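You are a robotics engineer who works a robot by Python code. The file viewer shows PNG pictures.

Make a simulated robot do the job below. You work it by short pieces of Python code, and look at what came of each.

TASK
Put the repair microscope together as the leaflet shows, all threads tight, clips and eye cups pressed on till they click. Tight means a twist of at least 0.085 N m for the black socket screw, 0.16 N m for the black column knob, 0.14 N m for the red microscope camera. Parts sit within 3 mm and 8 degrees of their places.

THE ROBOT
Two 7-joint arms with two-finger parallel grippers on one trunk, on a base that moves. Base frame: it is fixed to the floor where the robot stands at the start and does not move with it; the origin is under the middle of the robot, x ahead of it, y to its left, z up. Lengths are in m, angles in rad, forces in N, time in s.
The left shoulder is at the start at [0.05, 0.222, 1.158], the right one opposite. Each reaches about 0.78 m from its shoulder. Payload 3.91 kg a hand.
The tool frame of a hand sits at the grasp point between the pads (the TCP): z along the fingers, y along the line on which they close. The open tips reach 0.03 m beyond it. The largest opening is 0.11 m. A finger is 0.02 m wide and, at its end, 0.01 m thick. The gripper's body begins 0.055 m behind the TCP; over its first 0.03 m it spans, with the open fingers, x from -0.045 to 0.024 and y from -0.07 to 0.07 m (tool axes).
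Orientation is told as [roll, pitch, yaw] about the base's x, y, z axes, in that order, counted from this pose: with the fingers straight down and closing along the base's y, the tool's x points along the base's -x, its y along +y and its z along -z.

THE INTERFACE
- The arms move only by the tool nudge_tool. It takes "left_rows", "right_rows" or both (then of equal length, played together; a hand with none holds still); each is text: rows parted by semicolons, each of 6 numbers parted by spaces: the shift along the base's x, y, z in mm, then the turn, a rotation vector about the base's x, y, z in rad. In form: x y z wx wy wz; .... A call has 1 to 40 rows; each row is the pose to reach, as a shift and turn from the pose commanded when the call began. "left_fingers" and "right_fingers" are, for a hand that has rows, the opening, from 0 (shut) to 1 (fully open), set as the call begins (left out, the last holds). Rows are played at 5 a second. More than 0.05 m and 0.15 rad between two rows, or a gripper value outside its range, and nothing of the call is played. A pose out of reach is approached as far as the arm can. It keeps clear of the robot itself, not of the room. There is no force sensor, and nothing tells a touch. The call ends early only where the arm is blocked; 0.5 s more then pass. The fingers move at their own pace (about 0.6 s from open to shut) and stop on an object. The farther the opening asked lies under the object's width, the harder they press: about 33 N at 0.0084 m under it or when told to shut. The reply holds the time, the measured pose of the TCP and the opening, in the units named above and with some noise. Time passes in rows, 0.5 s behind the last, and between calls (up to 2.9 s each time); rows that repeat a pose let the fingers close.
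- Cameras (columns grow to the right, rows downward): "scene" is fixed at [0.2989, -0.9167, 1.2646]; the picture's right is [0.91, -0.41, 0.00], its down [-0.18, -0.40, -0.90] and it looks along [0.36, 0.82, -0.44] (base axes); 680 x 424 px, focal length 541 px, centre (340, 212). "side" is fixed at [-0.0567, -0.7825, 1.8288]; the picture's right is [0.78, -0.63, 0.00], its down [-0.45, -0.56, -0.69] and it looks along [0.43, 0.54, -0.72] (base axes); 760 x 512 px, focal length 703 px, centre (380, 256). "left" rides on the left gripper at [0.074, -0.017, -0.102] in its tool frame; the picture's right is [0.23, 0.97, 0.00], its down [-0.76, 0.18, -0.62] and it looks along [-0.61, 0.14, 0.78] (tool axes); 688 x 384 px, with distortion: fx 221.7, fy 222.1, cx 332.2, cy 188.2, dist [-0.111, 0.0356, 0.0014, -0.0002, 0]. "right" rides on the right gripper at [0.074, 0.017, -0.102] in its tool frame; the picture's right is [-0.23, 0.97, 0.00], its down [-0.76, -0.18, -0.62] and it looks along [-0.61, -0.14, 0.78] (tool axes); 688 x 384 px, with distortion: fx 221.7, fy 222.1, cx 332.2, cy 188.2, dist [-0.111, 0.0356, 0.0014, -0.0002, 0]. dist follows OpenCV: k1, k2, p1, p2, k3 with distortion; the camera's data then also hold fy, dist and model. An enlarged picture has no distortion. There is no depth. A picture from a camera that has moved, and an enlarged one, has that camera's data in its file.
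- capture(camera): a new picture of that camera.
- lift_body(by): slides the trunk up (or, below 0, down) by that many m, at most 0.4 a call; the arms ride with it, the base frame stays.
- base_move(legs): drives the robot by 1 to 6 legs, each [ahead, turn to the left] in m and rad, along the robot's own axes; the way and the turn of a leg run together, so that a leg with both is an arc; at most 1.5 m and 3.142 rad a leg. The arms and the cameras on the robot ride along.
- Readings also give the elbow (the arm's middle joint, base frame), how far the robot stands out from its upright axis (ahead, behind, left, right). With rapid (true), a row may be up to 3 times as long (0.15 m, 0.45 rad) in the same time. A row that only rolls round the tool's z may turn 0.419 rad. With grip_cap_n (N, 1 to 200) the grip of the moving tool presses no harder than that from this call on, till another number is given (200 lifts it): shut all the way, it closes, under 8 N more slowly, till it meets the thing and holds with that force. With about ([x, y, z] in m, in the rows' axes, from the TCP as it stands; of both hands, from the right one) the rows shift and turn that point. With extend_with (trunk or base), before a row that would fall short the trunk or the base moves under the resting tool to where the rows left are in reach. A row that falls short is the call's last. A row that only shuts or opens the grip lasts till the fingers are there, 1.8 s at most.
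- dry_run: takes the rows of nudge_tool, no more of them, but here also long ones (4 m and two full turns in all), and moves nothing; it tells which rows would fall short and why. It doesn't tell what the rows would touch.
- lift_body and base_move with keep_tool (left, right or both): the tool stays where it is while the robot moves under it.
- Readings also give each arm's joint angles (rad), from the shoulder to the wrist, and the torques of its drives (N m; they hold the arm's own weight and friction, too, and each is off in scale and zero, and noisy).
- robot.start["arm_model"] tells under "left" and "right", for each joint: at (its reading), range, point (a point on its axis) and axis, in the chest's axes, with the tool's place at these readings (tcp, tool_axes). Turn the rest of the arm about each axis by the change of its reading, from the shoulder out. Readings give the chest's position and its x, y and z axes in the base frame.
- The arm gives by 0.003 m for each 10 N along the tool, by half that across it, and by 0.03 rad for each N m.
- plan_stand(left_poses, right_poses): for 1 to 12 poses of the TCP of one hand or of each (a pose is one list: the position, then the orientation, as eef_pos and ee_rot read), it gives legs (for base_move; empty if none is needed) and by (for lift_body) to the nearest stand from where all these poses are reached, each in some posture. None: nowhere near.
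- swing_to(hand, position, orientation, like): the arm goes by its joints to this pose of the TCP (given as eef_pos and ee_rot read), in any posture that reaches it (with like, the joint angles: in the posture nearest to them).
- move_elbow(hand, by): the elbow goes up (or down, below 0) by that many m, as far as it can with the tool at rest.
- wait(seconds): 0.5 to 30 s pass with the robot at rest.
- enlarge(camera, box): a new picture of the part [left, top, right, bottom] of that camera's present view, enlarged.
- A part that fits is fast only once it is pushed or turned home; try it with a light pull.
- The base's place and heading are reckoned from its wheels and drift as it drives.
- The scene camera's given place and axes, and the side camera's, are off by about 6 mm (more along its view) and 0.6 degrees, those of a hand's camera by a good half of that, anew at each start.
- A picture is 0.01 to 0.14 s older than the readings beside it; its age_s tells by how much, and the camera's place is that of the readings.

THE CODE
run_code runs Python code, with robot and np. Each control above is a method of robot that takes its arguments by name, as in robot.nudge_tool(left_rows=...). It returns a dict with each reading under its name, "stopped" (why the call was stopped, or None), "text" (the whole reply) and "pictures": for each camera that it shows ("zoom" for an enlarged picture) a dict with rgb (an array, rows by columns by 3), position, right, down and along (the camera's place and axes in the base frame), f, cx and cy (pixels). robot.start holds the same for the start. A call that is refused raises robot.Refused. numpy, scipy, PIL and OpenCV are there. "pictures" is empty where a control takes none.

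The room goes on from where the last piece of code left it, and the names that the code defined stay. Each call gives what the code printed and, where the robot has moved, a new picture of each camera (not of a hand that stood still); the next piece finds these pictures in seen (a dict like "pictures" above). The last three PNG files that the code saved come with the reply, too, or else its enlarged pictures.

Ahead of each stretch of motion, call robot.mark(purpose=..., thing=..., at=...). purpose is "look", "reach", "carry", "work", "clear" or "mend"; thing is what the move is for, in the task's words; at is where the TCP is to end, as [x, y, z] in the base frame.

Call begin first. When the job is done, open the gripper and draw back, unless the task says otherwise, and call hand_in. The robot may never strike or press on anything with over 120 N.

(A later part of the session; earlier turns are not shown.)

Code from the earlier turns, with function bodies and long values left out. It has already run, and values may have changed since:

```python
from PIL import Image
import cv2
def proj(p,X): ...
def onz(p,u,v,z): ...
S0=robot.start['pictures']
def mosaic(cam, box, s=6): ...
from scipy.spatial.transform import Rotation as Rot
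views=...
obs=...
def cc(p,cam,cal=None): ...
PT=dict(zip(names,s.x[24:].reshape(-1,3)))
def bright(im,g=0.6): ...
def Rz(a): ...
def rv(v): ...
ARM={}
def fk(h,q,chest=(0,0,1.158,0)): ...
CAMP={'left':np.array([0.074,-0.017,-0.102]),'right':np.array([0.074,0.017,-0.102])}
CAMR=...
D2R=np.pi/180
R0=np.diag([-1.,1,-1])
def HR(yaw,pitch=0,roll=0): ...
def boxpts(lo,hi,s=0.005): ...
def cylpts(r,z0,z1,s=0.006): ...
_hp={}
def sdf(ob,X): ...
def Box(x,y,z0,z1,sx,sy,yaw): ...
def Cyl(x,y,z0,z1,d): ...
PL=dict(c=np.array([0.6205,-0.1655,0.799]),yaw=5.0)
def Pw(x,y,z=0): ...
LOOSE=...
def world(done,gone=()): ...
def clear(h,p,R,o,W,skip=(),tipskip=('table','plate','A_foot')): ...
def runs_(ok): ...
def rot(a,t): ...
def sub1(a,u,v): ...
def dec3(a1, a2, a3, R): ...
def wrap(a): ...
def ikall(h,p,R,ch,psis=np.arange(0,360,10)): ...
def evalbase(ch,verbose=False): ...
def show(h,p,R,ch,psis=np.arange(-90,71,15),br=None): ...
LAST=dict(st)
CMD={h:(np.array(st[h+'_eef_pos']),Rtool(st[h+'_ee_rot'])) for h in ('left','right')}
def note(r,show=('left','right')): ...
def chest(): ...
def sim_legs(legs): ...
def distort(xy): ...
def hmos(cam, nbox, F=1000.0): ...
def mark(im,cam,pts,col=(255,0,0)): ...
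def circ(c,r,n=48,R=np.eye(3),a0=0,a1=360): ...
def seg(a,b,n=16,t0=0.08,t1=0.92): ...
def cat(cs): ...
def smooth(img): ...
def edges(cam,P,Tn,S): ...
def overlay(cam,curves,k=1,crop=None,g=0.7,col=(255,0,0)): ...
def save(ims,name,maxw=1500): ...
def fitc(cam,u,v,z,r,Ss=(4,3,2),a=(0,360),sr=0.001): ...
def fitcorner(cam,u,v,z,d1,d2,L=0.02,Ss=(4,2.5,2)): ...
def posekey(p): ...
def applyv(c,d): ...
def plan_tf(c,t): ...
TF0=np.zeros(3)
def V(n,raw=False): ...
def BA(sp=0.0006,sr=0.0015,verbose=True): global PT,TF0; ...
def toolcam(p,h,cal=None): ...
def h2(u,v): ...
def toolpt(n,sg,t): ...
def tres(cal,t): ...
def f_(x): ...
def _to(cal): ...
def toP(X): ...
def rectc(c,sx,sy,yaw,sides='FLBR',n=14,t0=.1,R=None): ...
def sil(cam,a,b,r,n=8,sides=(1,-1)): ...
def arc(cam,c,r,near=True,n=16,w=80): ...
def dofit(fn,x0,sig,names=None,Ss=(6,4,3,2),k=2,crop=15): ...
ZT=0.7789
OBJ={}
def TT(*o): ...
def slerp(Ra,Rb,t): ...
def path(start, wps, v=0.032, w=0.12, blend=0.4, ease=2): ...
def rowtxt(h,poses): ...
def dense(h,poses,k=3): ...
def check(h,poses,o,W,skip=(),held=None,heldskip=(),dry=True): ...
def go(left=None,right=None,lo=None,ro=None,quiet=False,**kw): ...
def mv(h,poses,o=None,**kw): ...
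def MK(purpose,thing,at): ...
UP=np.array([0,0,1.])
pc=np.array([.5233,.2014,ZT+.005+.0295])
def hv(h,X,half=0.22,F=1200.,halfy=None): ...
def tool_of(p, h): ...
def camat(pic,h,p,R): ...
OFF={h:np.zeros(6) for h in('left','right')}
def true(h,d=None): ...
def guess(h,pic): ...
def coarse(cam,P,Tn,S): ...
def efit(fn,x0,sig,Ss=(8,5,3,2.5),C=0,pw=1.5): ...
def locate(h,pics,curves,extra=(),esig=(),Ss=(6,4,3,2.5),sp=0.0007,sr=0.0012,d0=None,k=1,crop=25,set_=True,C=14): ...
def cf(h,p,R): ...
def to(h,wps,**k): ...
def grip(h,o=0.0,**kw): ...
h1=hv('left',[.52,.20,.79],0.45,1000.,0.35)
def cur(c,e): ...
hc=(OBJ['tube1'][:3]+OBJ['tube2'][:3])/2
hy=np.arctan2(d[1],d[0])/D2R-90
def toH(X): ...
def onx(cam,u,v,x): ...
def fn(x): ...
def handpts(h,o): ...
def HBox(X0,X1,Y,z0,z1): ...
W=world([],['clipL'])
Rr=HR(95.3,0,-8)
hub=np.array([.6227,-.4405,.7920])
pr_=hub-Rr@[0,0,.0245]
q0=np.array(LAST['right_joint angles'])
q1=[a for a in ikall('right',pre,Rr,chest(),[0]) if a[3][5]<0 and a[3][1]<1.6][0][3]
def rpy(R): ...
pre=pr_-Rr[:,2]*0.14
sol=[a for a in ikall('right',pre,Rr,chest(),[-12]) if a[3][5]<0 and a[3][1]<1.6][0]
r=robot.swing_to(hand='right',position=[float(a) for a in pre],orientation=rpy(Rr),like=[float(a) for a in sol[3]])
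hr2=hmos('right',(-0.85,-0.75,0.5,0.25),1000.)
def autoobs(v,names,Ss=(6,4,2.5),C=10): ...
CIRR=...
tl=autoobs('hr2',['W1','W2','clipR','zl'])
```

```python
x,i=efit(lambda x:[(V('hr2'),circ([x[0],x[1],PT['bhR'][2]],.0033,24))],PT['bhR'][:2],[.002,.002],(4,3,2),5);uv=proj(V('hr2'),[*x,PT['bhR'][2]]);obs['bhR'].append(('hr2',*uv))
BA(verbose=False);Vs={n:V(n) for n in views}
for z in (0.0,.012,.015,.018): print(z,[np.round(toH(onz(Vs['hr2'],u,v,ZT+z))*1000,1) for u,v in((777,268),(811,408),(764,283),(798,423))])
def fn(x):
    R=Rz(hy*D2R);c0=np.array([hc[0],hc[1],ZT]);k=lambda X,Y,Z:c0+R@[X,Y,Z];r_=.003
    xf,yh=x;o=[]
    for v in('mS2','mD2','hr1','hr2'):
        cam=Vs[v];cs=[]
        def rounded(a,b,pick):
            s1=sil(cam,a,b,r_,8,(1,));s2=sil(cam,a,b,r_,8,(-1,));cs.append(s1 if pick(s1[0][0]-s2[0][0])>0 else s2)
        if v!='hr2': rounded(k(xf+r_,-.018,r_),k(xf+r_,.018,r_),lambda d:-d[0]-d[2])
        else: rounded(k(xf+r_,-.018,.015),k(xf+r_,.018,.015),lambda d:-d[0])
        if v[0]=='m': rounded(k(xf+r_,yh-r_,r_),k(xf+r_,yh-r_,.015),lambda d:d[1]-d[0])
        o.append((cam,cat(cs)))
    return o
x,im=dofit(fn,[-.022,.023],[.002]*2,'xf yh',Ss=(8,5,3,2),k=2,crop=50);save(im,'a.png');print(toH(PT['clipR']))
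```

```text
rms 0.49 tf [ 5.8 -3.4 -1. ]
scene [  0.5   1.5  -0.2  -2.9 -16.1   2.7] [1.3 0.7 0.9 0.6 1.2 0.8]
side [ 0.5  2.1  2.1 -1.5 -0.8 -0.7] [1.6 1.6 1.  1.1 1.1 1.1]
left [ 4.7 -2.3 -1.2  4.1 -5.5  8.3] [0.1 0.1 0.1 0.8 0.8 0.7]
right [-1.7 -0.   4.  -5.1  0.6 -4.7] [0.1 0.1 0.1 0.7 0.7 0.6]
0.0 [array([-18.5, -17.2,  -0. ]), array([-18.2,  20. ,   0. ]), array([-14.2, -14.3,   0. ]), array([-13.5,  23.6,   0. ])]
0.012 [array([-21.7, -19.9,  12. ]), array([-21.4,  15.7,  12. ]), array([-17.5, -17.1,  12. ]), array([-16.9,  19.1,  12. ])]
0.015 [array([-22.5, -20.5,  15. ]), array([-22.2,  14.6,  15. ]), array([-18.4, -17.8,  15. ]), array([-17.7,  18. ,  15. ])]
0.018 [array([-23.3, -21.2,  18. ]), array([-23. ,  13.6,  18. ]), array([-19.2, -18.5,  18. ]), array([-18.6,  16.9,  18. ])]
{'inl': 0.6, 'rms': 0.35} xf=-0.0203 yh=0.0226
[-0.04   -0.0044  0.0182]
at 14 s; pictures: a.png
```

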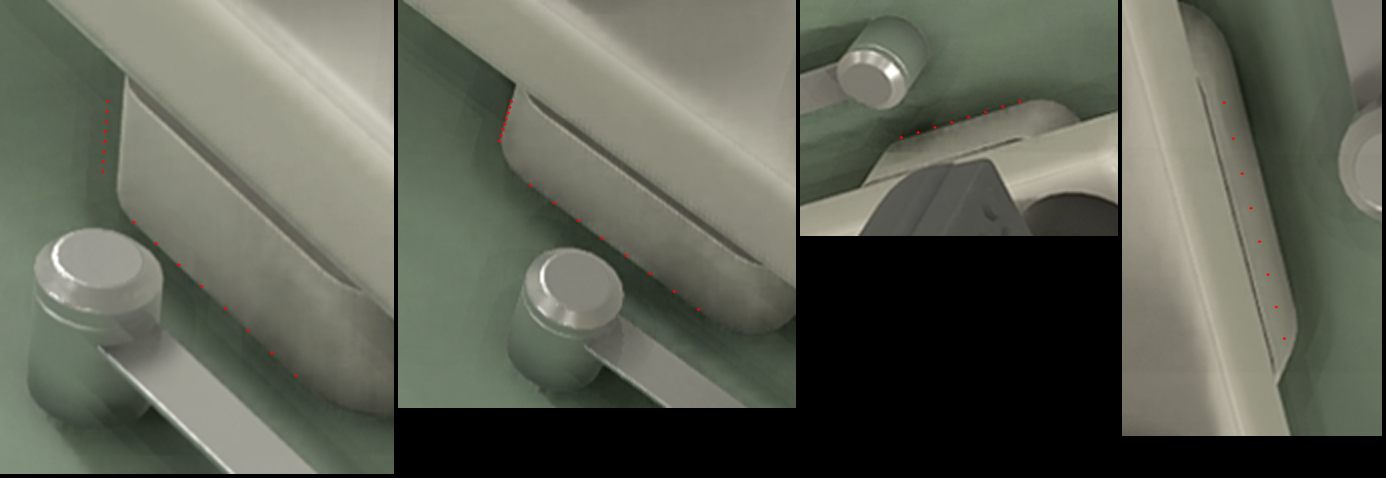

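```python
c4=np.mean([PT[k] for k in('bFR','bFL','bBR','bBL')],0);d=PT['bBR']-PT['bFR']+PT['bBL']-PT['bFL'];PL.update(c=c4,yaw=np.arctan2(d[1],d[0])/D2R);print(PL,PT['clipR'])
def heldfit(h,pics,curves,x0,sig,names,Ss=(6,4,3,2.5),C=0,k=1,crop=25):
    if not isinstance(pics,list): pics=[pics]
    return dofit(lambda x:[(toolcam(p,h),cat(curves(toolcam(p,h),x))) for p in pics],x0,sig,names,Ss,k,crop)
def clipcur(c,x):
    R=rv(x[3:6]);o=np.array(x[:3])   # o: centre of the hub's top, tool frame; blade along +x, hub along +z
    return [circ(o,.005,24,R),rectc(o+R@[.029,0,.0062],.038,.0079,0,'LRB',10,R=R)]
xL,im=heldfit('left',h1,clipcur,[0,0,.0165,0,0,0],[.001,.0004,.0005,.01,.02,.03],'x y z rx ry rz');save(im,'a.png')
W=world([],['clipL'])
pin=Pw(.010,.052,0);Rl=HR(PL['yaw'])
tgt=pin+UP*(.0181+.0165)
clipH=np.vstack([cylpts(.007,.016,.035,.004),boxpts([0,-.004,.022],[.048,.004,.024],.004)])
psL=to('left',[(pc+[-.002,.003,.17],HR(8)),(np.array([.53,.16,1.045]),HR(7)),(np.array([.575,.03,1.045]),HR(6)),(np.array([.615,-.10,.98]),Rl),(tgt+[-.002,-.002,.06],Rl),(tgt+UP*.019,Rl)],v=.036)
check('left',psL,.013,W,held=clipH,heldskip=['table'])
print(clear('left',tgt,Rl,.022,W))
hub=np.r_[PT['clipR'][:2],.7920];pr_=hub-Rr@[0,0,.0245]+Rz(5*D2R)@[-.0008,0,0]
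OFF['right']=np.r_[guess('right',hr2)]
psR=to('right',[(pr_-Rr[:,2]*.022,Rr)],v=.025);check('right',psR,.018,W)
```

```text
{'c': array([ 0.6256, -0.1695,  0.7969]), 'yaw': np.float64(4.968058051410595)} [ 0.6228 -0.4404  0.7971]
{'inl': 0.7, 'rms': 0.32} x=-0.0005 y=0.0001 z=0.0165 rx=0.0010 ry=-0.0021 rz=-0.0106
left 21 rows; hand clearance (np.float64(7.4), 'tip', 'mat') at row 0.3; held (np.float64(18.3), 'mat', 1.0); every row is in reach
(np.float64(11.7), 'tip', 'leaf')
right 7 rows; hand clearance (np.float64(5.3), 'tip', 'head') at row 7.0; every row is in reach
at 14 s; pictures: scene, side, a.png
```

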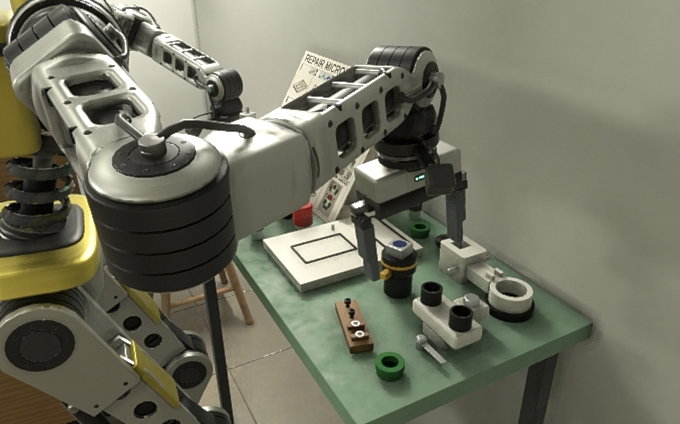

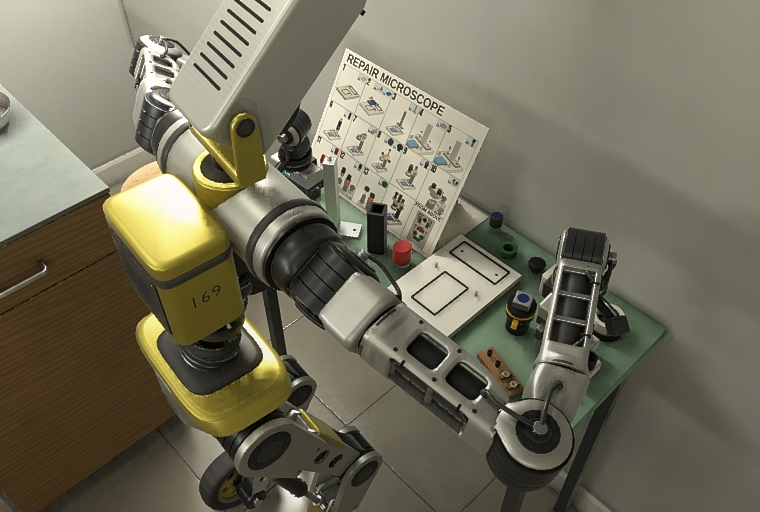

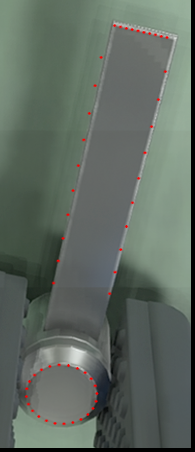

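```python
def armclear(h,poses,W,psis=(-25,-10,5),br=None):
    br=br or np.sign(LAST[h+'_joint angles'][5]);out={}
    for ps_ in psis:
        best=(9999,);mg=(9,)
        for j,(p,R) in enumerate(poses):
            S=[a for a in ikall(h,p,R,chest(),[ps_]) if np.sign(a[3][5])==br]
            if not S: mg=min(mg,(-1,0,j));continue
            a=max(S,key=lambda a:a[0]);mg=min(mg,(round(float(a[0]),2),a[1],j));E=a[4];Wr=p-0.19*R[:,2]
            X=E+(Wr-E)*np.linspace(0,1,10)[:,None];rad=np.r_[.075,.065,[.05]*8]
            for n,ob in W.items(): best=min(best,(round(float((sdf(ob,X)-rad).min()*1000)),n,j))
        out[ps_]=(best,mg)
    print('arm',out)
armclear('left',psL,W);armclear('right',psR,W)
print(LAST['left_elbow'])
```

```text
arm {-25: ((-42, 'column', 20), (-1, 0, 5)), -10: ((-9, 'column', 20), (0.14, 4, 4)), 5: ((33, 'column', 20), (0.14, 4, 4))}
arm {-25: ((146, 'tube2', 6), (0.24, 6, 0)), -10: ((146, 'tube2', 6), (0.46, 6, 0)), 5: ((146, 'tube2', 6), (0.34, 3, 0))}
[0.3677, 0.4264, 1.1004]
at 14 s; pictures: none, as the robot has not moved
```

```python
psL=to('left',[(pc+[-.002,.003,.17],HR(8)),(np.array([.53,.16,1.045]),HR(7)),(np.array([.575,.03,1.045]),HR(6)),(np.array([.615,-.10,.97]),Rl)],v=.036)
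check('left',psL,.013,W,held=clipH,heldskip=['table'],dry=False);armclear('left',psL,W)
MK('carry','left stage clip',tgt)
r=go(left=psL,right=psR,ro=0.018)
def psi_of(h):
    ch=chest();S=np.array(ch[:3])+Rz(ch[3])@ARM[h]['pt'][1];p,R=CMD[h];n=p-0.19*R[:,2]-S;n/=np.linalg.norm(n);sg=1 if h=='left' else -1
    o=np.array([0,sg,0.]);u=o-n*(o@n);u/=np.linalg.norm(u);up=np.cross(n,u)*sg;e=np.array(LAST[h+'_elbow'])-S
    return round(np.arctan2(e@up,e@u)/D2R)
print(r['left_elbow'],psi_of('left'),r['right_elbow'],psi_of('right'),r['chest position'])
```

```text
left 17 rows; hand clearance (np.float64(7.4), 'tip', 'mat') at row 0.3; held (np.float64(18.3), 'mat', 1.0); 
arm {-25: ((30, 'column', 16), (-1, 0, 5)), -10: ((36, 'column', 0), (0.14, 4, 4)), 5: ((36, 'column', 0), (0.14, 4, 4))}
t=17.4 left pos [ 0.6149 -0.1007  0.9692] err mm [ 1.3 -1.3 -0.8] mrad [ 2. -2.  9.] open 0.013 q [ 1.49  0.18 -1.49  1.65 -1.64  1.65 -1.58] tau [12.69, -1.67, 6.3, 0.17, 0.06, -0.03, 0.13]
t=17.4 right pos [ 0.6151 -0.4395  0.8376] err mm [ 0.2  0.8 -1.1] mrad [-2. -1. -0.] open 0.0182 q [ 0.38  1.2  -0.61  1.89  1.12 -1.37 -1.13] tau [5.75, 8.35, 6.1, 2.76, 0.08, 0.12, 0.07]
[0.5624, 0.1833, 1.1406] -6 [0.33, -0.5672, 1.0535] -20 [0.2209, -0.0742, 1.1612]
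at 17 s; pictures: scene, right, left, side
```

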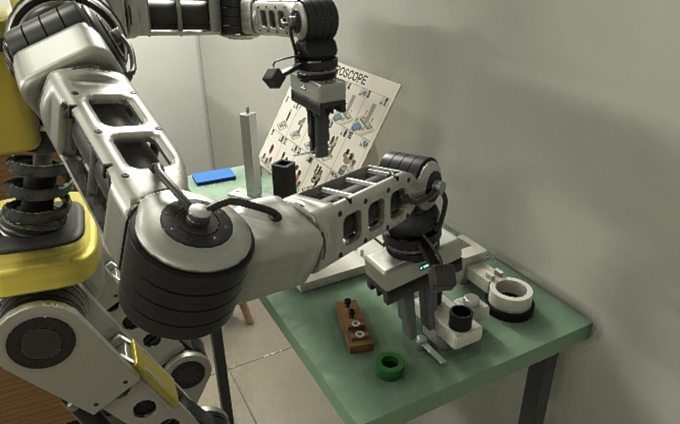

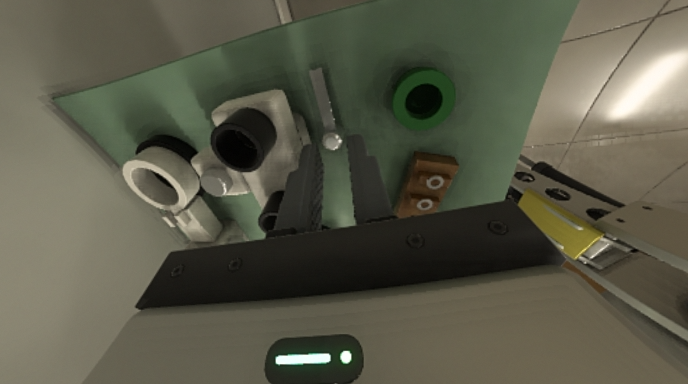

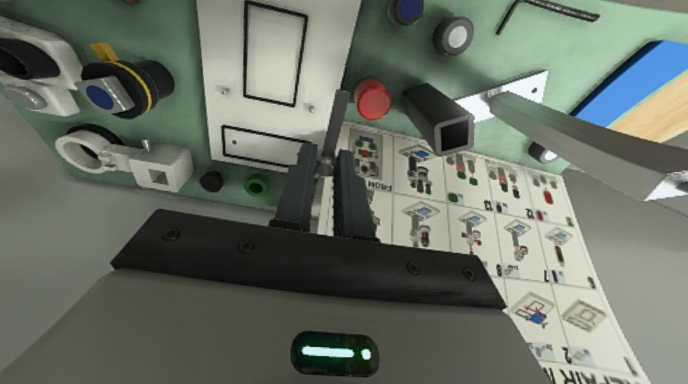

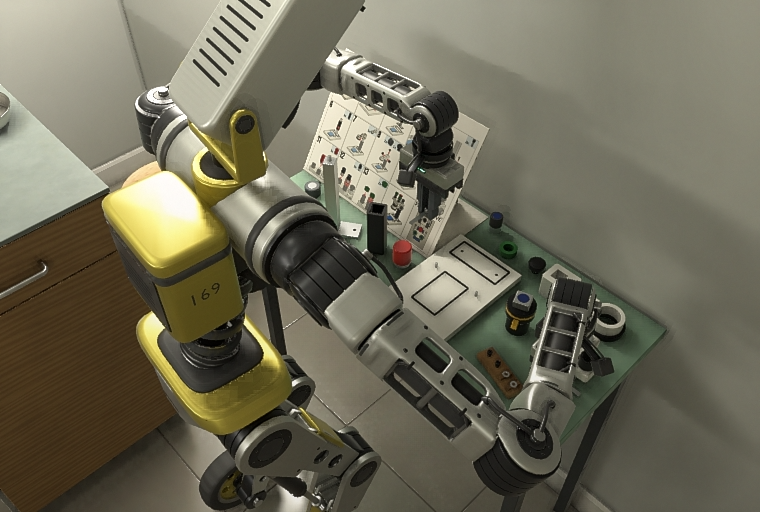

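```python
h2_=hv('right',[.6227,-.4405,.795],0.55,1100.,0.38)
def cur(c,e):
    R=Rz(-84.46*D2R);c0=np.r_[PT['clipR'][:2],0]
    return [circ(PT['clipR'],.005,20),rectc(c0+R@[.028,0,0]+[0,0,.7905],.04,.008,-84.46,'LRB',8),circ(PT['W1'],.006,20),circ(OBJ['tube2'][:3],.0118,20),circ(OBJ['port'][:3],.0097,16)]
e,im=locate('right',h2_,cur);save(im,'a.png')
r=robot.move_elbow(hand='left',by=0.06);note(r);print(r['left_elbow'],psi_of('left'))
```

```text
right offset mm [ 0.41  0.68 -1.3 ] mrad [-4.  -2.   1.6] (readings [-0.2  0.3 -1.3 -3.6 -1.8  1. ] ) {'inl': 0.77, 'rms': 0.43} 
t=18.4 left pos [ 0.6151 -0.1006  0.9693] err mm [ 1.5 -1.2 -0.7] mrad [-0. -2.  8.] open 0.013 q [ 1.72  0.17 -1.74  1.66 -1.44  1.42 -1.59] tau [12.18, 0.8, 6.54, -0.68, 0.02, 0.25, 0.04]
t=18.4 right pos [ 0.6151 -0.4396  0.8374] err mm [ 0.2  0.7 -1.3] mrad [-2. -1. -0.] open 0.0182 q [ 0.38  1.2  -0.61  1.9   1.12 -1.38 -1.13] tau [5.68, 7.85, 6.1, 2.84, 0.09, 0.07, 0.08]
[0.563, 0.1802, 1.2009] 12
at 18 s; pictures: scene, side, a.png
```

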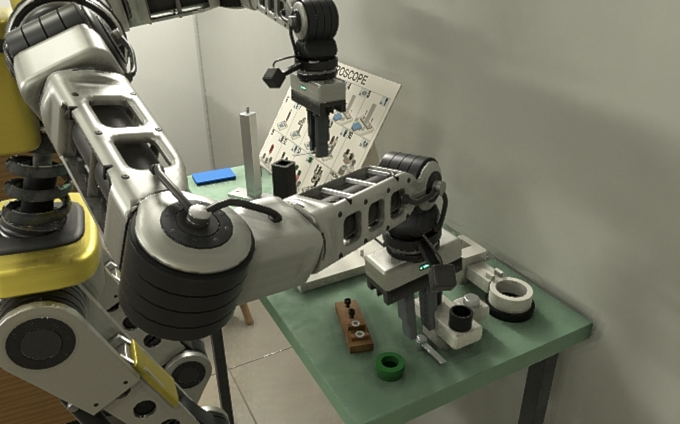

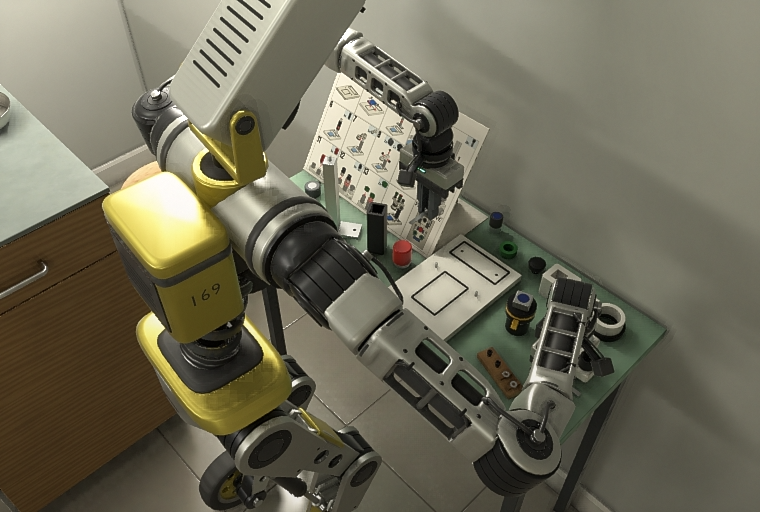

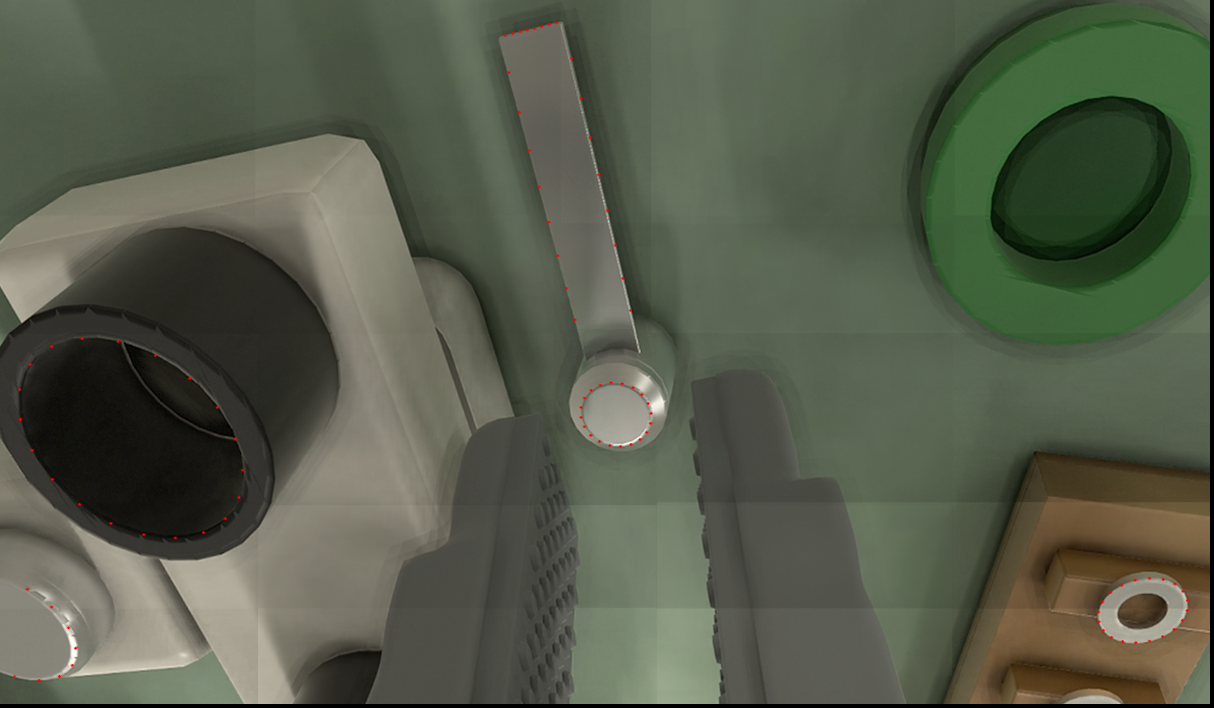

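```python
psL=to('left',[(tgt+[-.002,-.002,.06],Rl),(tgt+UP*.018,Rl)],v=.03)
psR=to('right',[(pr_,Rr)],v=.008)
r=go(left=psL,right=psR);print(r['left_elbow'],psi_of('left'))
MK('reach','right stage clip',pr_)
grip('right')
h2_=hv('right',[.6227,-.4405,.795],0.3,1300.,0.3)
h1=hv('left',pin+[-.01,-.02,0.01],0.55,1100.,0.42)
save(bright(h1['rgb'],.8),'a.png');save(bright(h2_['rgb'],.8),'b.png')
```

```text
t=20.1 left pos [ 0.6292 -0.1175  0.8502] err mm [-0.5 -1.3  0.7] mrad [ 2. -2.  9.] open 0.013 q [ 1.5   0.06 -1.88  1.45 -1.61  1.25 -1.64] tau [13.4, -1.84, 5.95, 0.07, -0.02, -0.03, 0.14]
t=20.1 right pos [ 0.6183 -0.4406  0.8174] err mm [ 0.1  0.9 -0.2] mrad [-1. -2.  0.] open 0.0182 q [ 0.36  1.17 -0.62  1.85  1.09 -1.33 -1.16] tau [5.95, 7.92, 6.12, 2.94, 0.08, 0.1, 0.08]
[0.5663, 0.1493, 1.1308] 22
t=20.7 right pos [ 0.6186 -0.4406  0.819 ] err mm [0.4 0.9 1.4] mrad [-1. -2.  0.] open 0.0131 q [ 0.36  1.17 -0.62  1.85  1.09 -1.33 -1.16] tau [5.85, 7.32, 5.46, 2.5, 0.11, -0.05, 0.06]
at 21 s; pictures: scene, right, left, side, a.png, b.png
```

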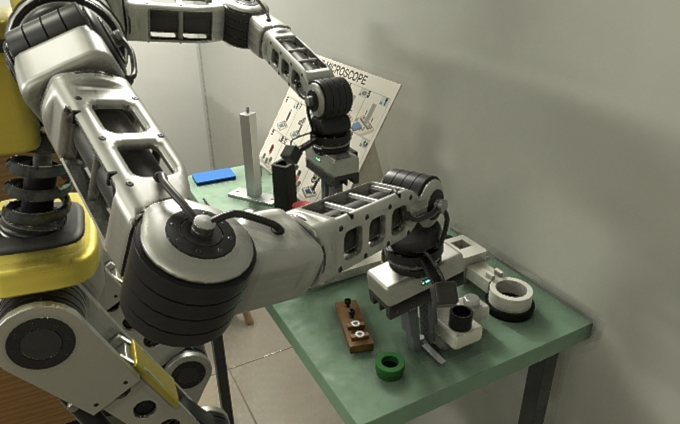

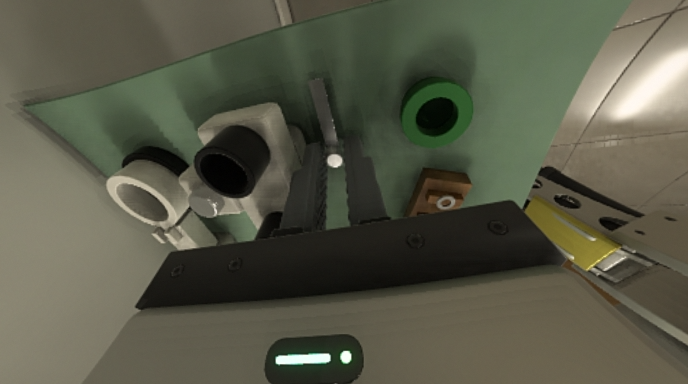

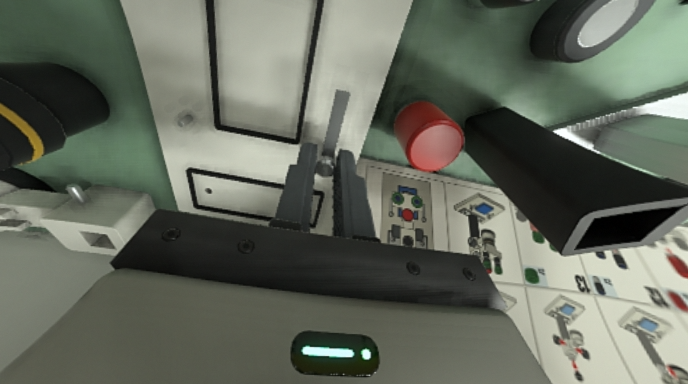

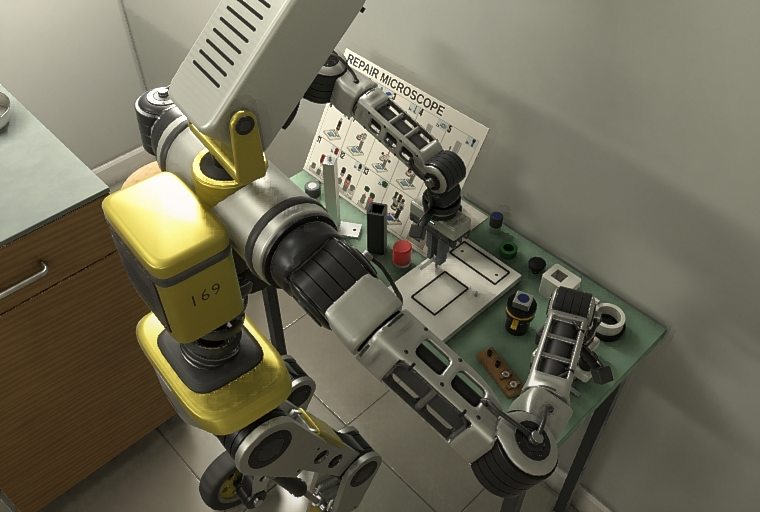

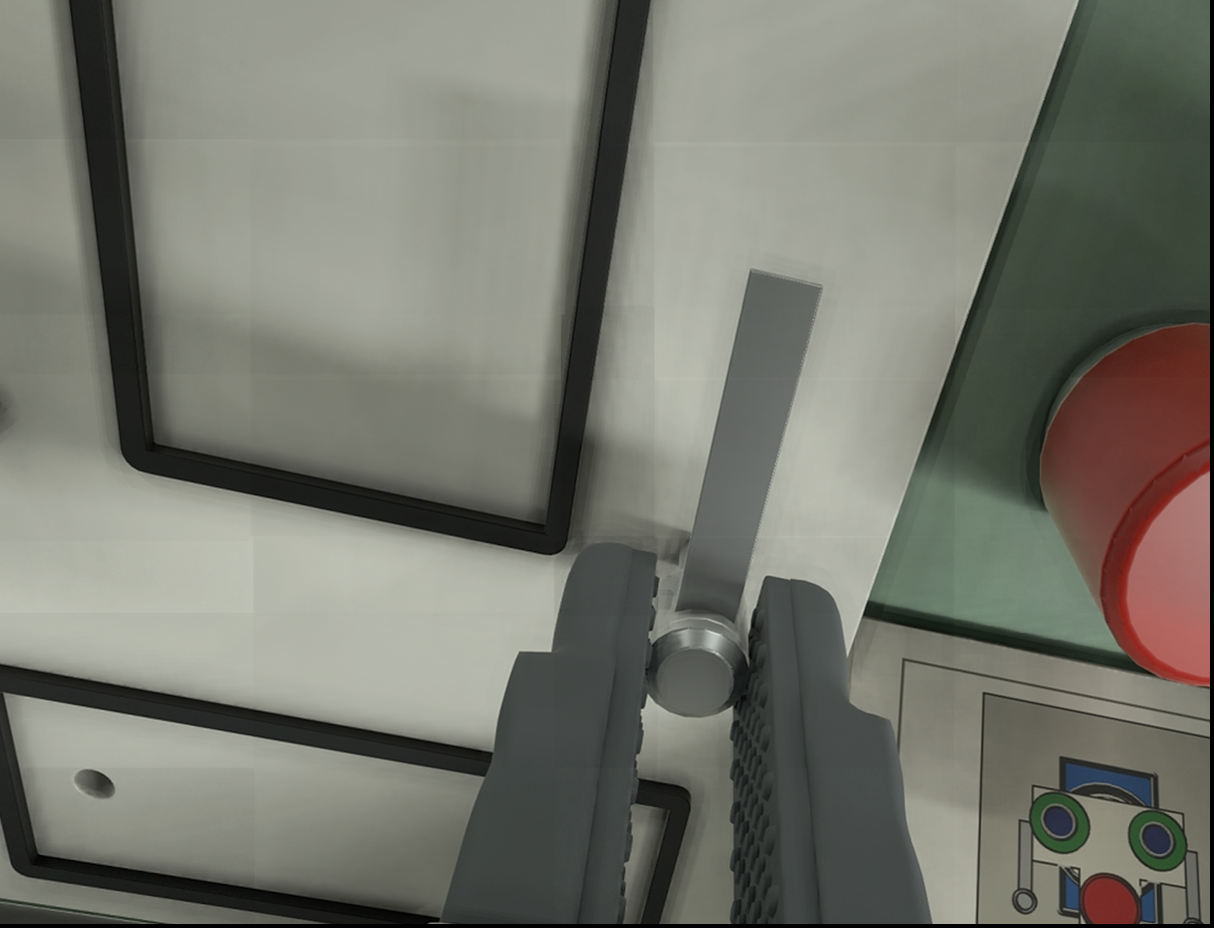

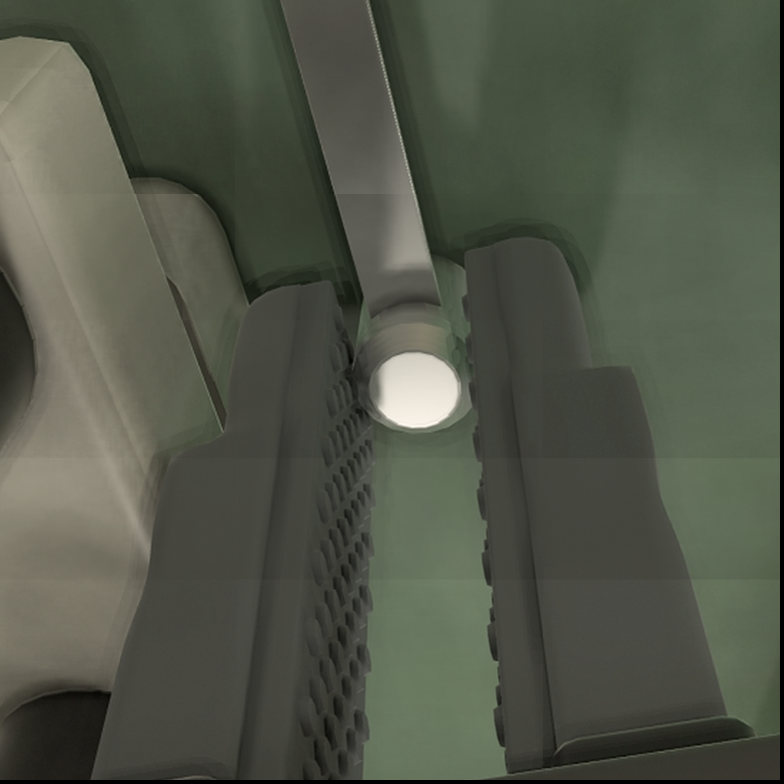

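```python
def frame_curves(cam,X,ox,oy,ix,iy,hh=.003):
    cp_=toP(cam['position']);out=[];y=PL['yaw']
    for s_,ax,sg in (('F',0,-1),('B',0,1),('L',1,1),('R',1,-1)):
        c0=X if ax==0 else 0;do=(ox if ax==0 else oy)/2;di=(ix if ax==0 else iy)/2
        outer_vis=(cp_[ax]-c0-sg*do)*sg>0; inner_vis=(cp_[ax]-c0-sg*di)*sg<0
        out.append(rectc(Pw(X,0,0 if outer_vis else hh),ox,oy,y,s_,12));out.append(rectc(Pw(X,0,0 if inner_vis else hh),ix,iy,y,s_,12))
    return out
def plate_curves(cam,mat=True,col=True,holes=True):
    o=[];cp_=toP(cam['position'])
    if mat: o+=frame_curves(cam,-.035,.098,.064,.0914,.0574)
    if col: o+=frame_curves(cam,.0801,.0479,.122,.0412,.1153)
    if holes: o+=[circ(Pw(.08,s_*.045),.0033,16) for s_ in(1,-1)]
    for s_,ax,sg,d in (('F',0,-1,.115),('B',0,1,.115),('L',1,1,.08),('R',1,-1,.08)):
        if (cp_[ax]-sg*d)*sg<0: o.append(rectc(Pw(0,0,0),.23,.16,PL['yaw'],s_,24,.03))
    return o
def handmask(pic,h,o,held=()):
    c=toolcam(pic,h);m=np.zeros(pic['rgb'].shape[:2],np.uint8);hp=handpts(h,o)
    parts=[hp[k][hp[k][:,1]*s_>0] for k in('tip','finger') for s_ in(1,-1)]+[boxpts([-.024,-.056,-.085],[.024,.056,-.056],.02)]+list(held)
    for X in parts: cv2.fillConvexPoly(m,cv2.convexHull(np.round(np.clip(proj(c,X),-2e4,2e4)).astype(np.int32)),1)
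    return cv2.dilate(m,np.ones((25,25),np.uint8))
def vis(cam,curves,mask=None,occ=()):
    P,Tn=cat(curves);ok=((P-cam['position'])@cam['along'])>0.02;uv=proj(cam,P);H_,W_=cam['rgb'].shape[:2]
    ok&=(uv[:,0]>10)&(uv[:,0]<W_-10)&(uv[:,1]>10)&(uv[:,1]<H_-10)
    if mask is not None:
        i=np.clip(uv.astype(int),0,[W_-1,H_-1]);ok&=mask[i[:,1],i[:,0]]==0
    d=cam['position']-P;d/=np.linalg.norm(d,axis=1)[:,None]
    for ob in occ:
        t=np.full(len(P),0.003)
        for k in range(25):
            s_=sdf(ob,P+d*t[:,None]);ok&=~((s_<0.0004)&(t<np.linalg.norm(cam['position']-P,axis=1)));t=t+np.maximum(s_,0.001)
    return P[ok],Tn[ok]
def locP(h,pic,held=(),more=lambda c:[],occ=(),k=1,**kw):
    p,R=true(h,guess(h,pic));c=camat(pic,h,p,R);cu=vis(c,plate_curves(c,**kw)+more(c),handmask(pic,h,LAST[h+'_opening'],held),occ)
    return locate(h,pic,lambda c,e:[cu],k=k)[1]
im=locP('left',h1,[clipH]);xL,im2=heldfit('left',h1,clipcur,xL,[.001,.0002,.0005,.01,.02,.03],'x y z rx ry rz');save(im+im2,'a.png')
p,R=true('left');print('clip bottom in plate frame',toP(p+R@(xL[:3]+rv(xL[3:])@[0,0,.0181]))*1000)
```

```text
left offset mm [ 0.25 -0.61  0.39] mrad [ 2.9 -0.3  5. ] (readings [-0.2 -1.2  1.9  2.9 -0.7  6.4] ) {'inl': 0.86, 'rms': 0.45} 
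{'inl': 0.69, 'rms': 0.36} x=-0.0001 y=0.0001 z=0.0162 rx=0.0026 ry=-0.0065 rz=-0.0041
clip bottom in plate frame [ 9.115  52.1388 18.6695]
at 21 s; pictures: a.png
```

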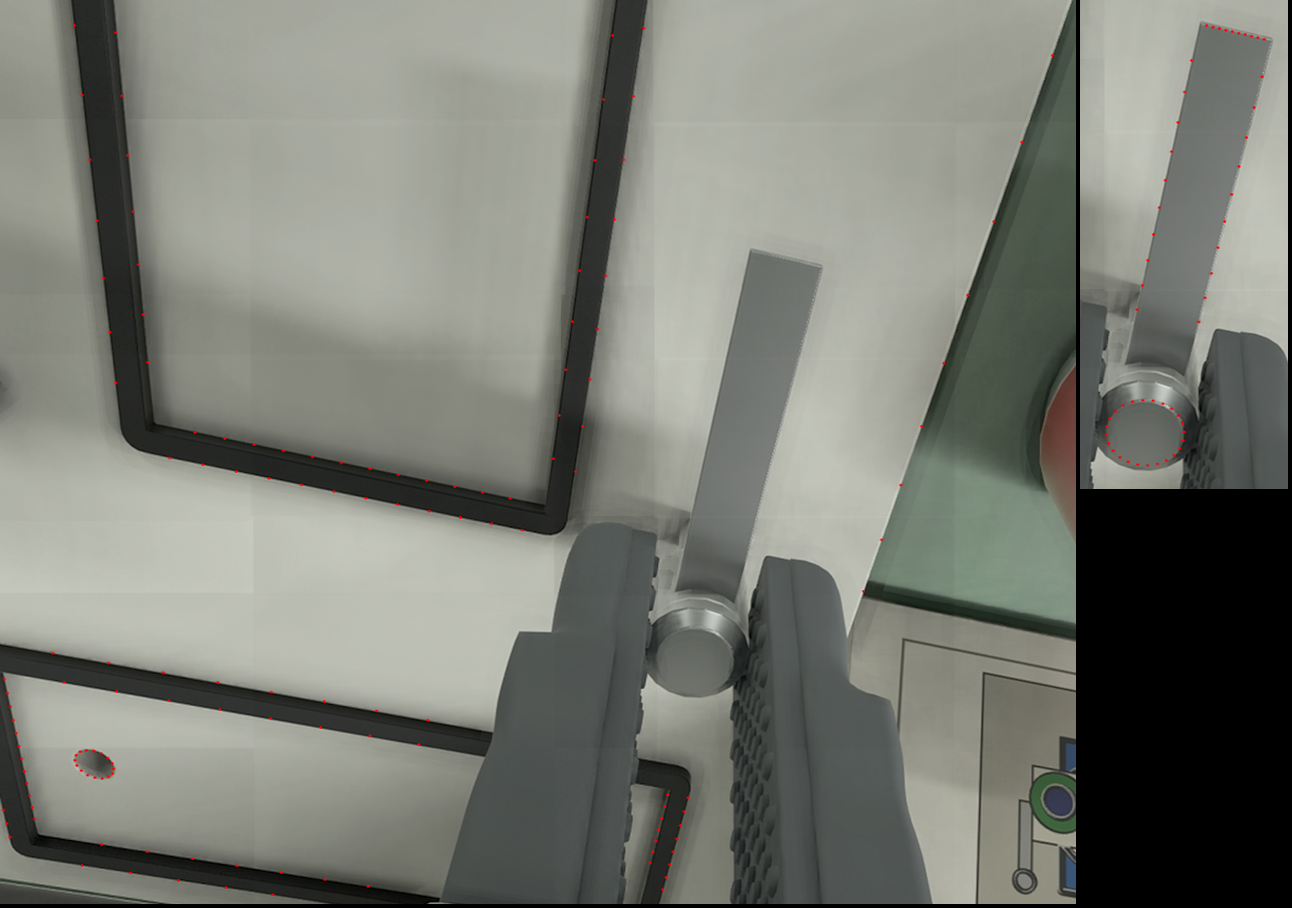

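```python
bot=np.array([-.0003,.0001,.0165+.0181])
def seat(z,X=.010,Y=.052): return (Pw(X,Y,z)-Rl@bot,Rl)
MK('work','left stage clip',seat(0)[0])
ps=[cf('left',*seat(z)) for z in(.015,.0125,.009,.005,.001,-.003,-.003)]
mv('left',ps)
def fv(cam,X,half=0.03,s=6):
    c=plan_tf(cc(S0[cam],cam),TF0);u,v=proj(c,X);k=c['f']*half/np.linalg.norm(X-c['position'])
    m=mosaic(cam,[int(u-k),int(v-k),int(u+k)+1,int(v+k)+1],s);return plan_tf(cc(m,cam),TF0)
def lookclip(h):
    global h1
    h1=hv(h,true(h)[0]+[-.01,-.02*(1 if h=='left' else -1),-.03],0.55,1100.,0.42)
    im=locP(h,h1,[clipH]);x,im2=heldfit(h,h1,clipcur,xL,[.001,.0002,.001,.01,.02,.03],'x y z rx ry rz')
    p,R=true(h);print('clip bottom in plate frame',toP(p+R@(x[:3]+rv(x[3:])@[0,0,.0181]))*1000);return im+im2
im=lookclip('left');save(im,'a.png')
f1=fv('side',pin+UP*.008);save(cv2.resize(bright(f1['rgb']),None,fx=3,fy=3,interpolation=cv2.INTER_CUBIC),'b.png')
```

```text
t=22.2 left pos [ 0.6312 -0.1168  0.8312] err mm [ 0.7 -0.5  3.1] mrad [ 4. -2.  3.] open 0.013 q [ 1.46  0.04 -1.9   1.41 -1.63  1.23 -1.66] tau [11.03, -2.34, 4.75, -0.44, -0.44, -0.56, 0.07]
left offset mm [ 0.61 -0.42  2.51] mrad [3.6 0.1 1. ] (readings [ 0.5 -0.8  2.8  3.8 -0.6  2.2] ) {'inl': 0.74, 'rms': 0.41} 
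{'inl': 0.85, 'rms': 0.39} x=-0.0001 y=0.0000 z=0.0157 rx=0.0043 ry=-0.0052 rz=-0.0032
clip bottom in plate frame [10.2141 52.0388 -0.0735]
at 22 s; pictures: scene, left, side, a.png, b.png
```

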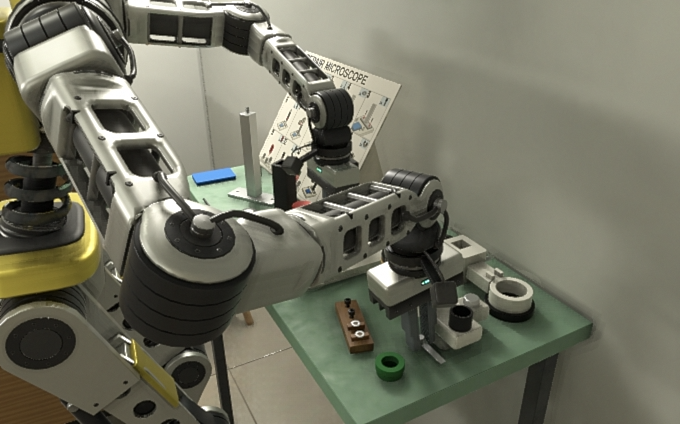

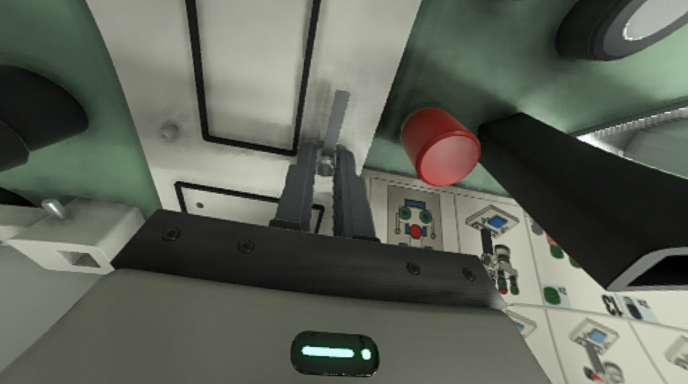

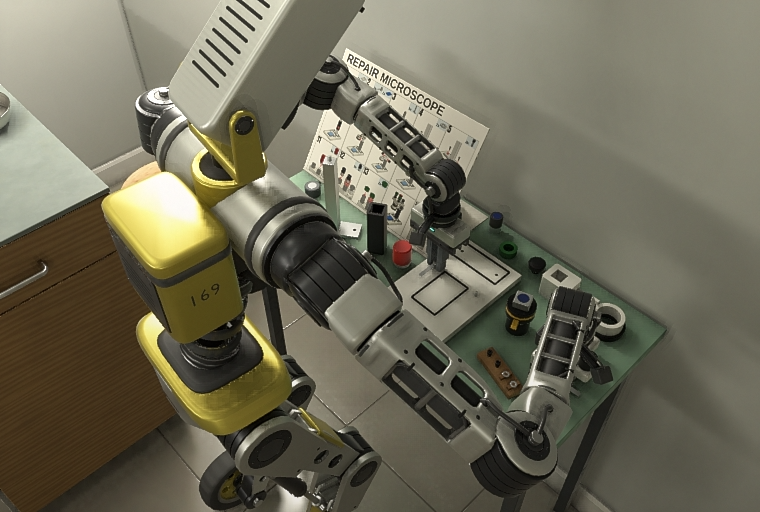

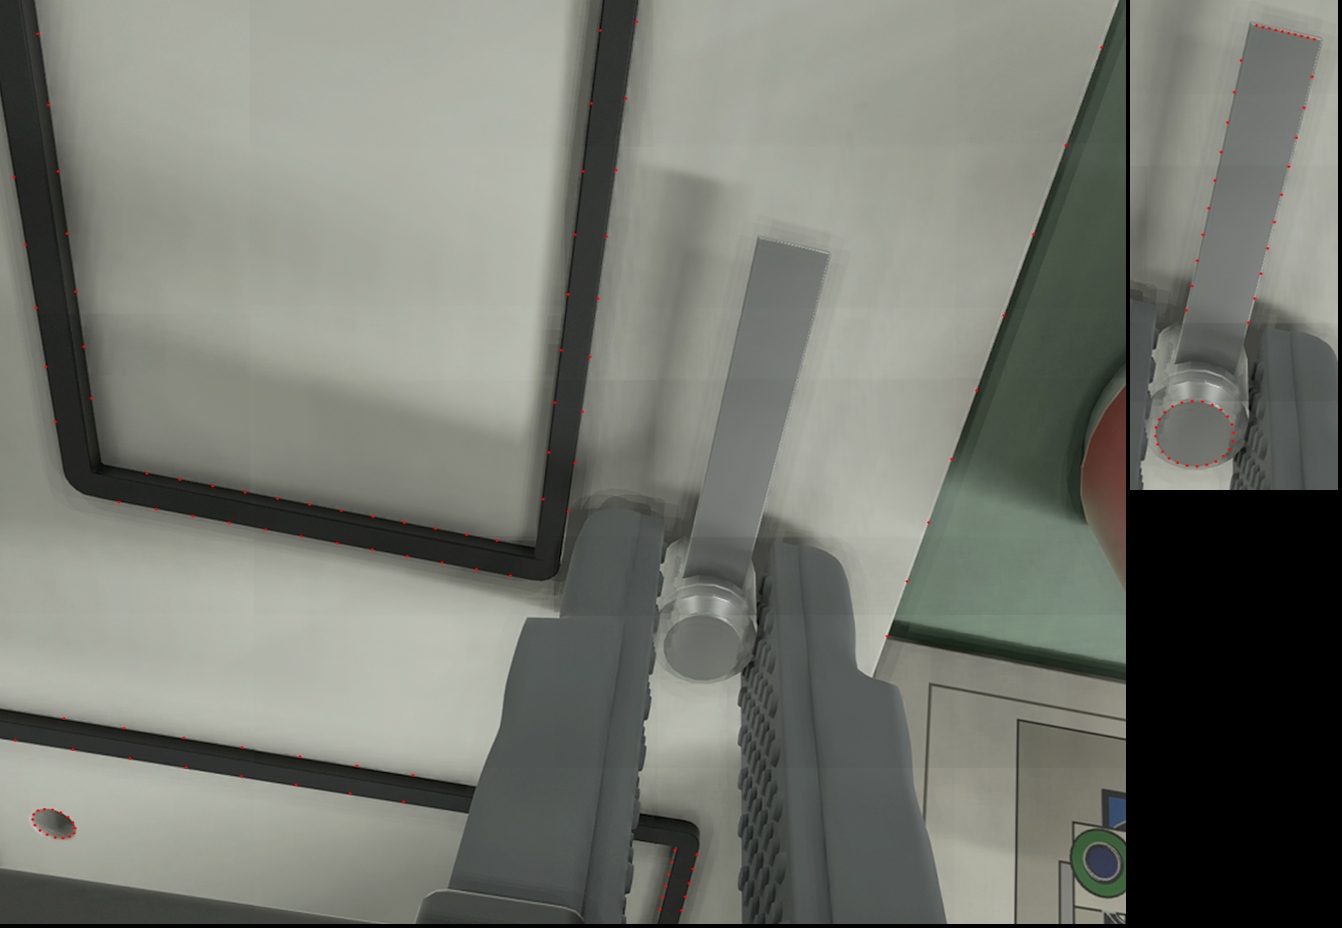

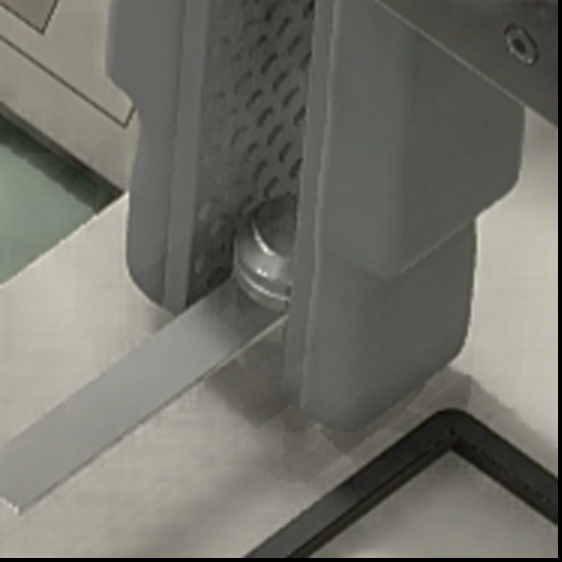

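```python
base=CMD['left'][0]+UP*0.0026   # command at which the clip just rests
Rk=CMD['left'][1]
mv('left',[(base+UP*z,Rk) for z in(-.005,-.007,-.007,-.003,0,.0015,.0015)])
im=lookclip('left');save(im[1],'a.png')
```

```text
t=23.7 left pos [ 0.6312 -0.1168  0.8311] err mm [ 0.7 -0.5 -1.1] mrad [ 0. -3.  1.] open 0.013 q [ 1.46  0.05 -1.9   1.42 -1.64  1.23 -1.66] tau [15.72, -1.1, 7.42, -0.08, -0.07, 0.18, -0.03]
left offset mm [ 0.66 -0.34 -1.68] mrad [ 1.5 -0.7  0.5] (readings [ 0.5 -0.8 -1.3  1.6 -1.2  1.1] ) {'inl': 0.84, 'rms': 0.44} 
{'inl': 0.85, 'rms': 0.39} x=-0.0001 y=0.0000 z=0.0157 rx=0.0041 ry=-0.0043 rz=-0.0032
clip bottom in plate frame [10.3052 52.0275 -0.2147]
at 24 s; pictures: scene, side, a.png
```

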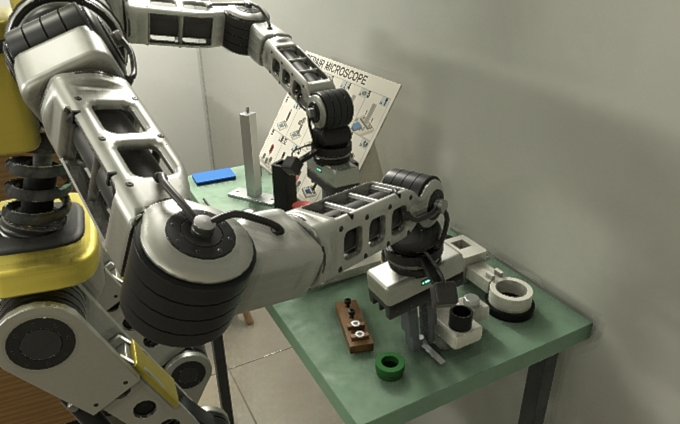

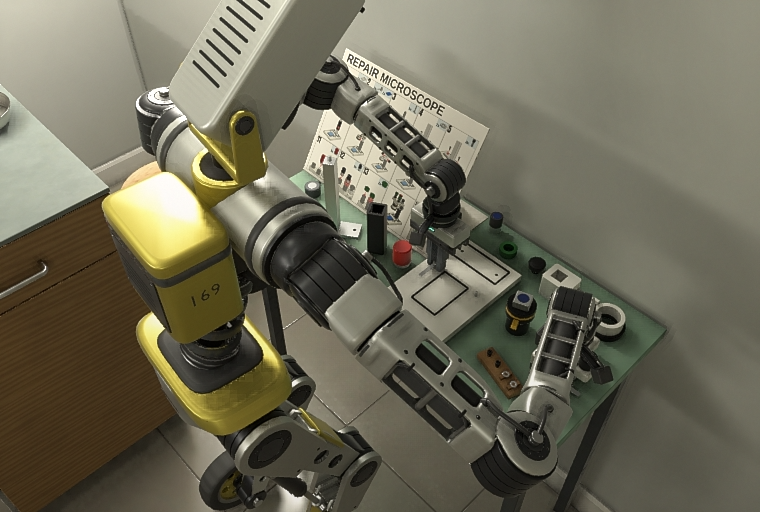

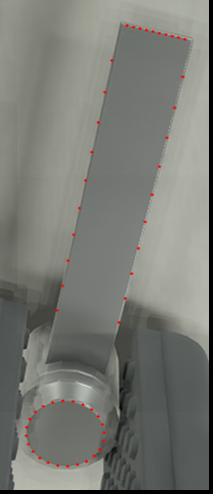

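```python
h2_=hv('right',[.6227,-.452,.795],0.3,1300.,0.38)
xR,im=heldfit('right',h2_,clipcur,[0,0,.0205,0,0,0],[.001,.0005,.001,.04,.02,.03],'x y z rx ry rz',Ss=(10,6,4,2.5));save(im,'a.png')
def hands_dist(psL,psR,oL,oR):
    from scipy.spatial import cKDTree
    n=max(len(psL),len(psR));A=[CMD['left']]+list(psL)+[psL[-1]]*(n-len(psL));B=[CMD['right']]+list(psR)+[psR[-1]]*(n-len(psR))
    XL=np.vstack(list(handpts('left',oL).values()))[::3];XR=np.vstack(list(handpts('right',oR).values()))[::3]
    d=[cKDTree(XL@a[1].T+a[0]).query(XR@b[1].T+b[0])[0].min() for a,b in zip(A,B)];print('hand to hand mm',round(min(d)*1000),'row',int(np.argmin(d)))
W=world(['clipL'],['clipL','clipR'])
OFF['left']=np.array([.0006,-.0005,.0002,.002,0,.002])
Rm=HR(2.15);pm=np.array([.4891,.2558,ZT+.0045+.0295])
p0=CMD['left'][0]+OFF['left'][:3]
psL=to('left',[(p0+[-.003,-.003,.07],Rl),(np.array([.60,-.07,1.0]),Rl),(np.array([.55,.04,1.05]),Rl),(np.array([.50,.20,1.04]),Rm),(pm+[0,0,.13],Rm),(pm+[0,0,.03],Rm)],v=.04)
check('left',psL,.068,W,skip=['A_clipL']);check('left',psL[:3],.022,W,skip=['A_clipL'],dry=False);armclear('left',psL,W,(0,20))
botR=xR[:3]+rv(xR[3:])@[0,0,.0181];RrP=Rl@rv(xR[3:]).T
def seatR(z): return (Pw(.010,-.052,z)-RrP@botR,RrP)
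p0=true('right')[0]
psR=to('right',[(p0-Rr[:,2]*.05+[-.003,0,0],Rr),(np.array([.60,-.42,.93]),HR(80,0,-4)),(np.array([.61,-.29,.94]),HR(25)),(seatR(.07)[0],RrP),seatR(.018)],v=.025,w=.11)
check('right',psR,.013,W,held=clipH+[0,0,.004],heldskip=['table']);armclear('right',psR,W)
hands_dist(psL,psR,.068,.013)
```

```text
{'inl': 0.72, 'rms': 0.45} x=-0.0001 y=-0.0001 z=0.0199 rx=-0.0234 ry=0.0081 rz=-0.0000
left 20 rows; hand clearance (np.float64(10.6), 'finger', 'red') at row 0.3; every row is in reach
left 3 rows; hand clearance (np.float64(13.5), 'tip', 'leaf') at row 0.3; 
arm {0: ((13, 'column', 0), (0.08, 4, 14)), 20: ((68, 'column', 0), (0.08, 4, 14))}
right 21 rows; hand clearance (np.float64(4.9), 'tip', 'head') at row 0.3; held (np.float64(13.7), 'head', 0.3); every row is in reach
arm {-25: ((122, 'zoom', 20), (0.12, 6, 12)), -10: ((132, 'tube2', 0), (0.34, 6, 12)), 5: ((132, 'tube2', 0), (0.45, 4, 8))}
hand to hand mm 221 row 2
at 24 s; pictures: scene, side, a.png
```

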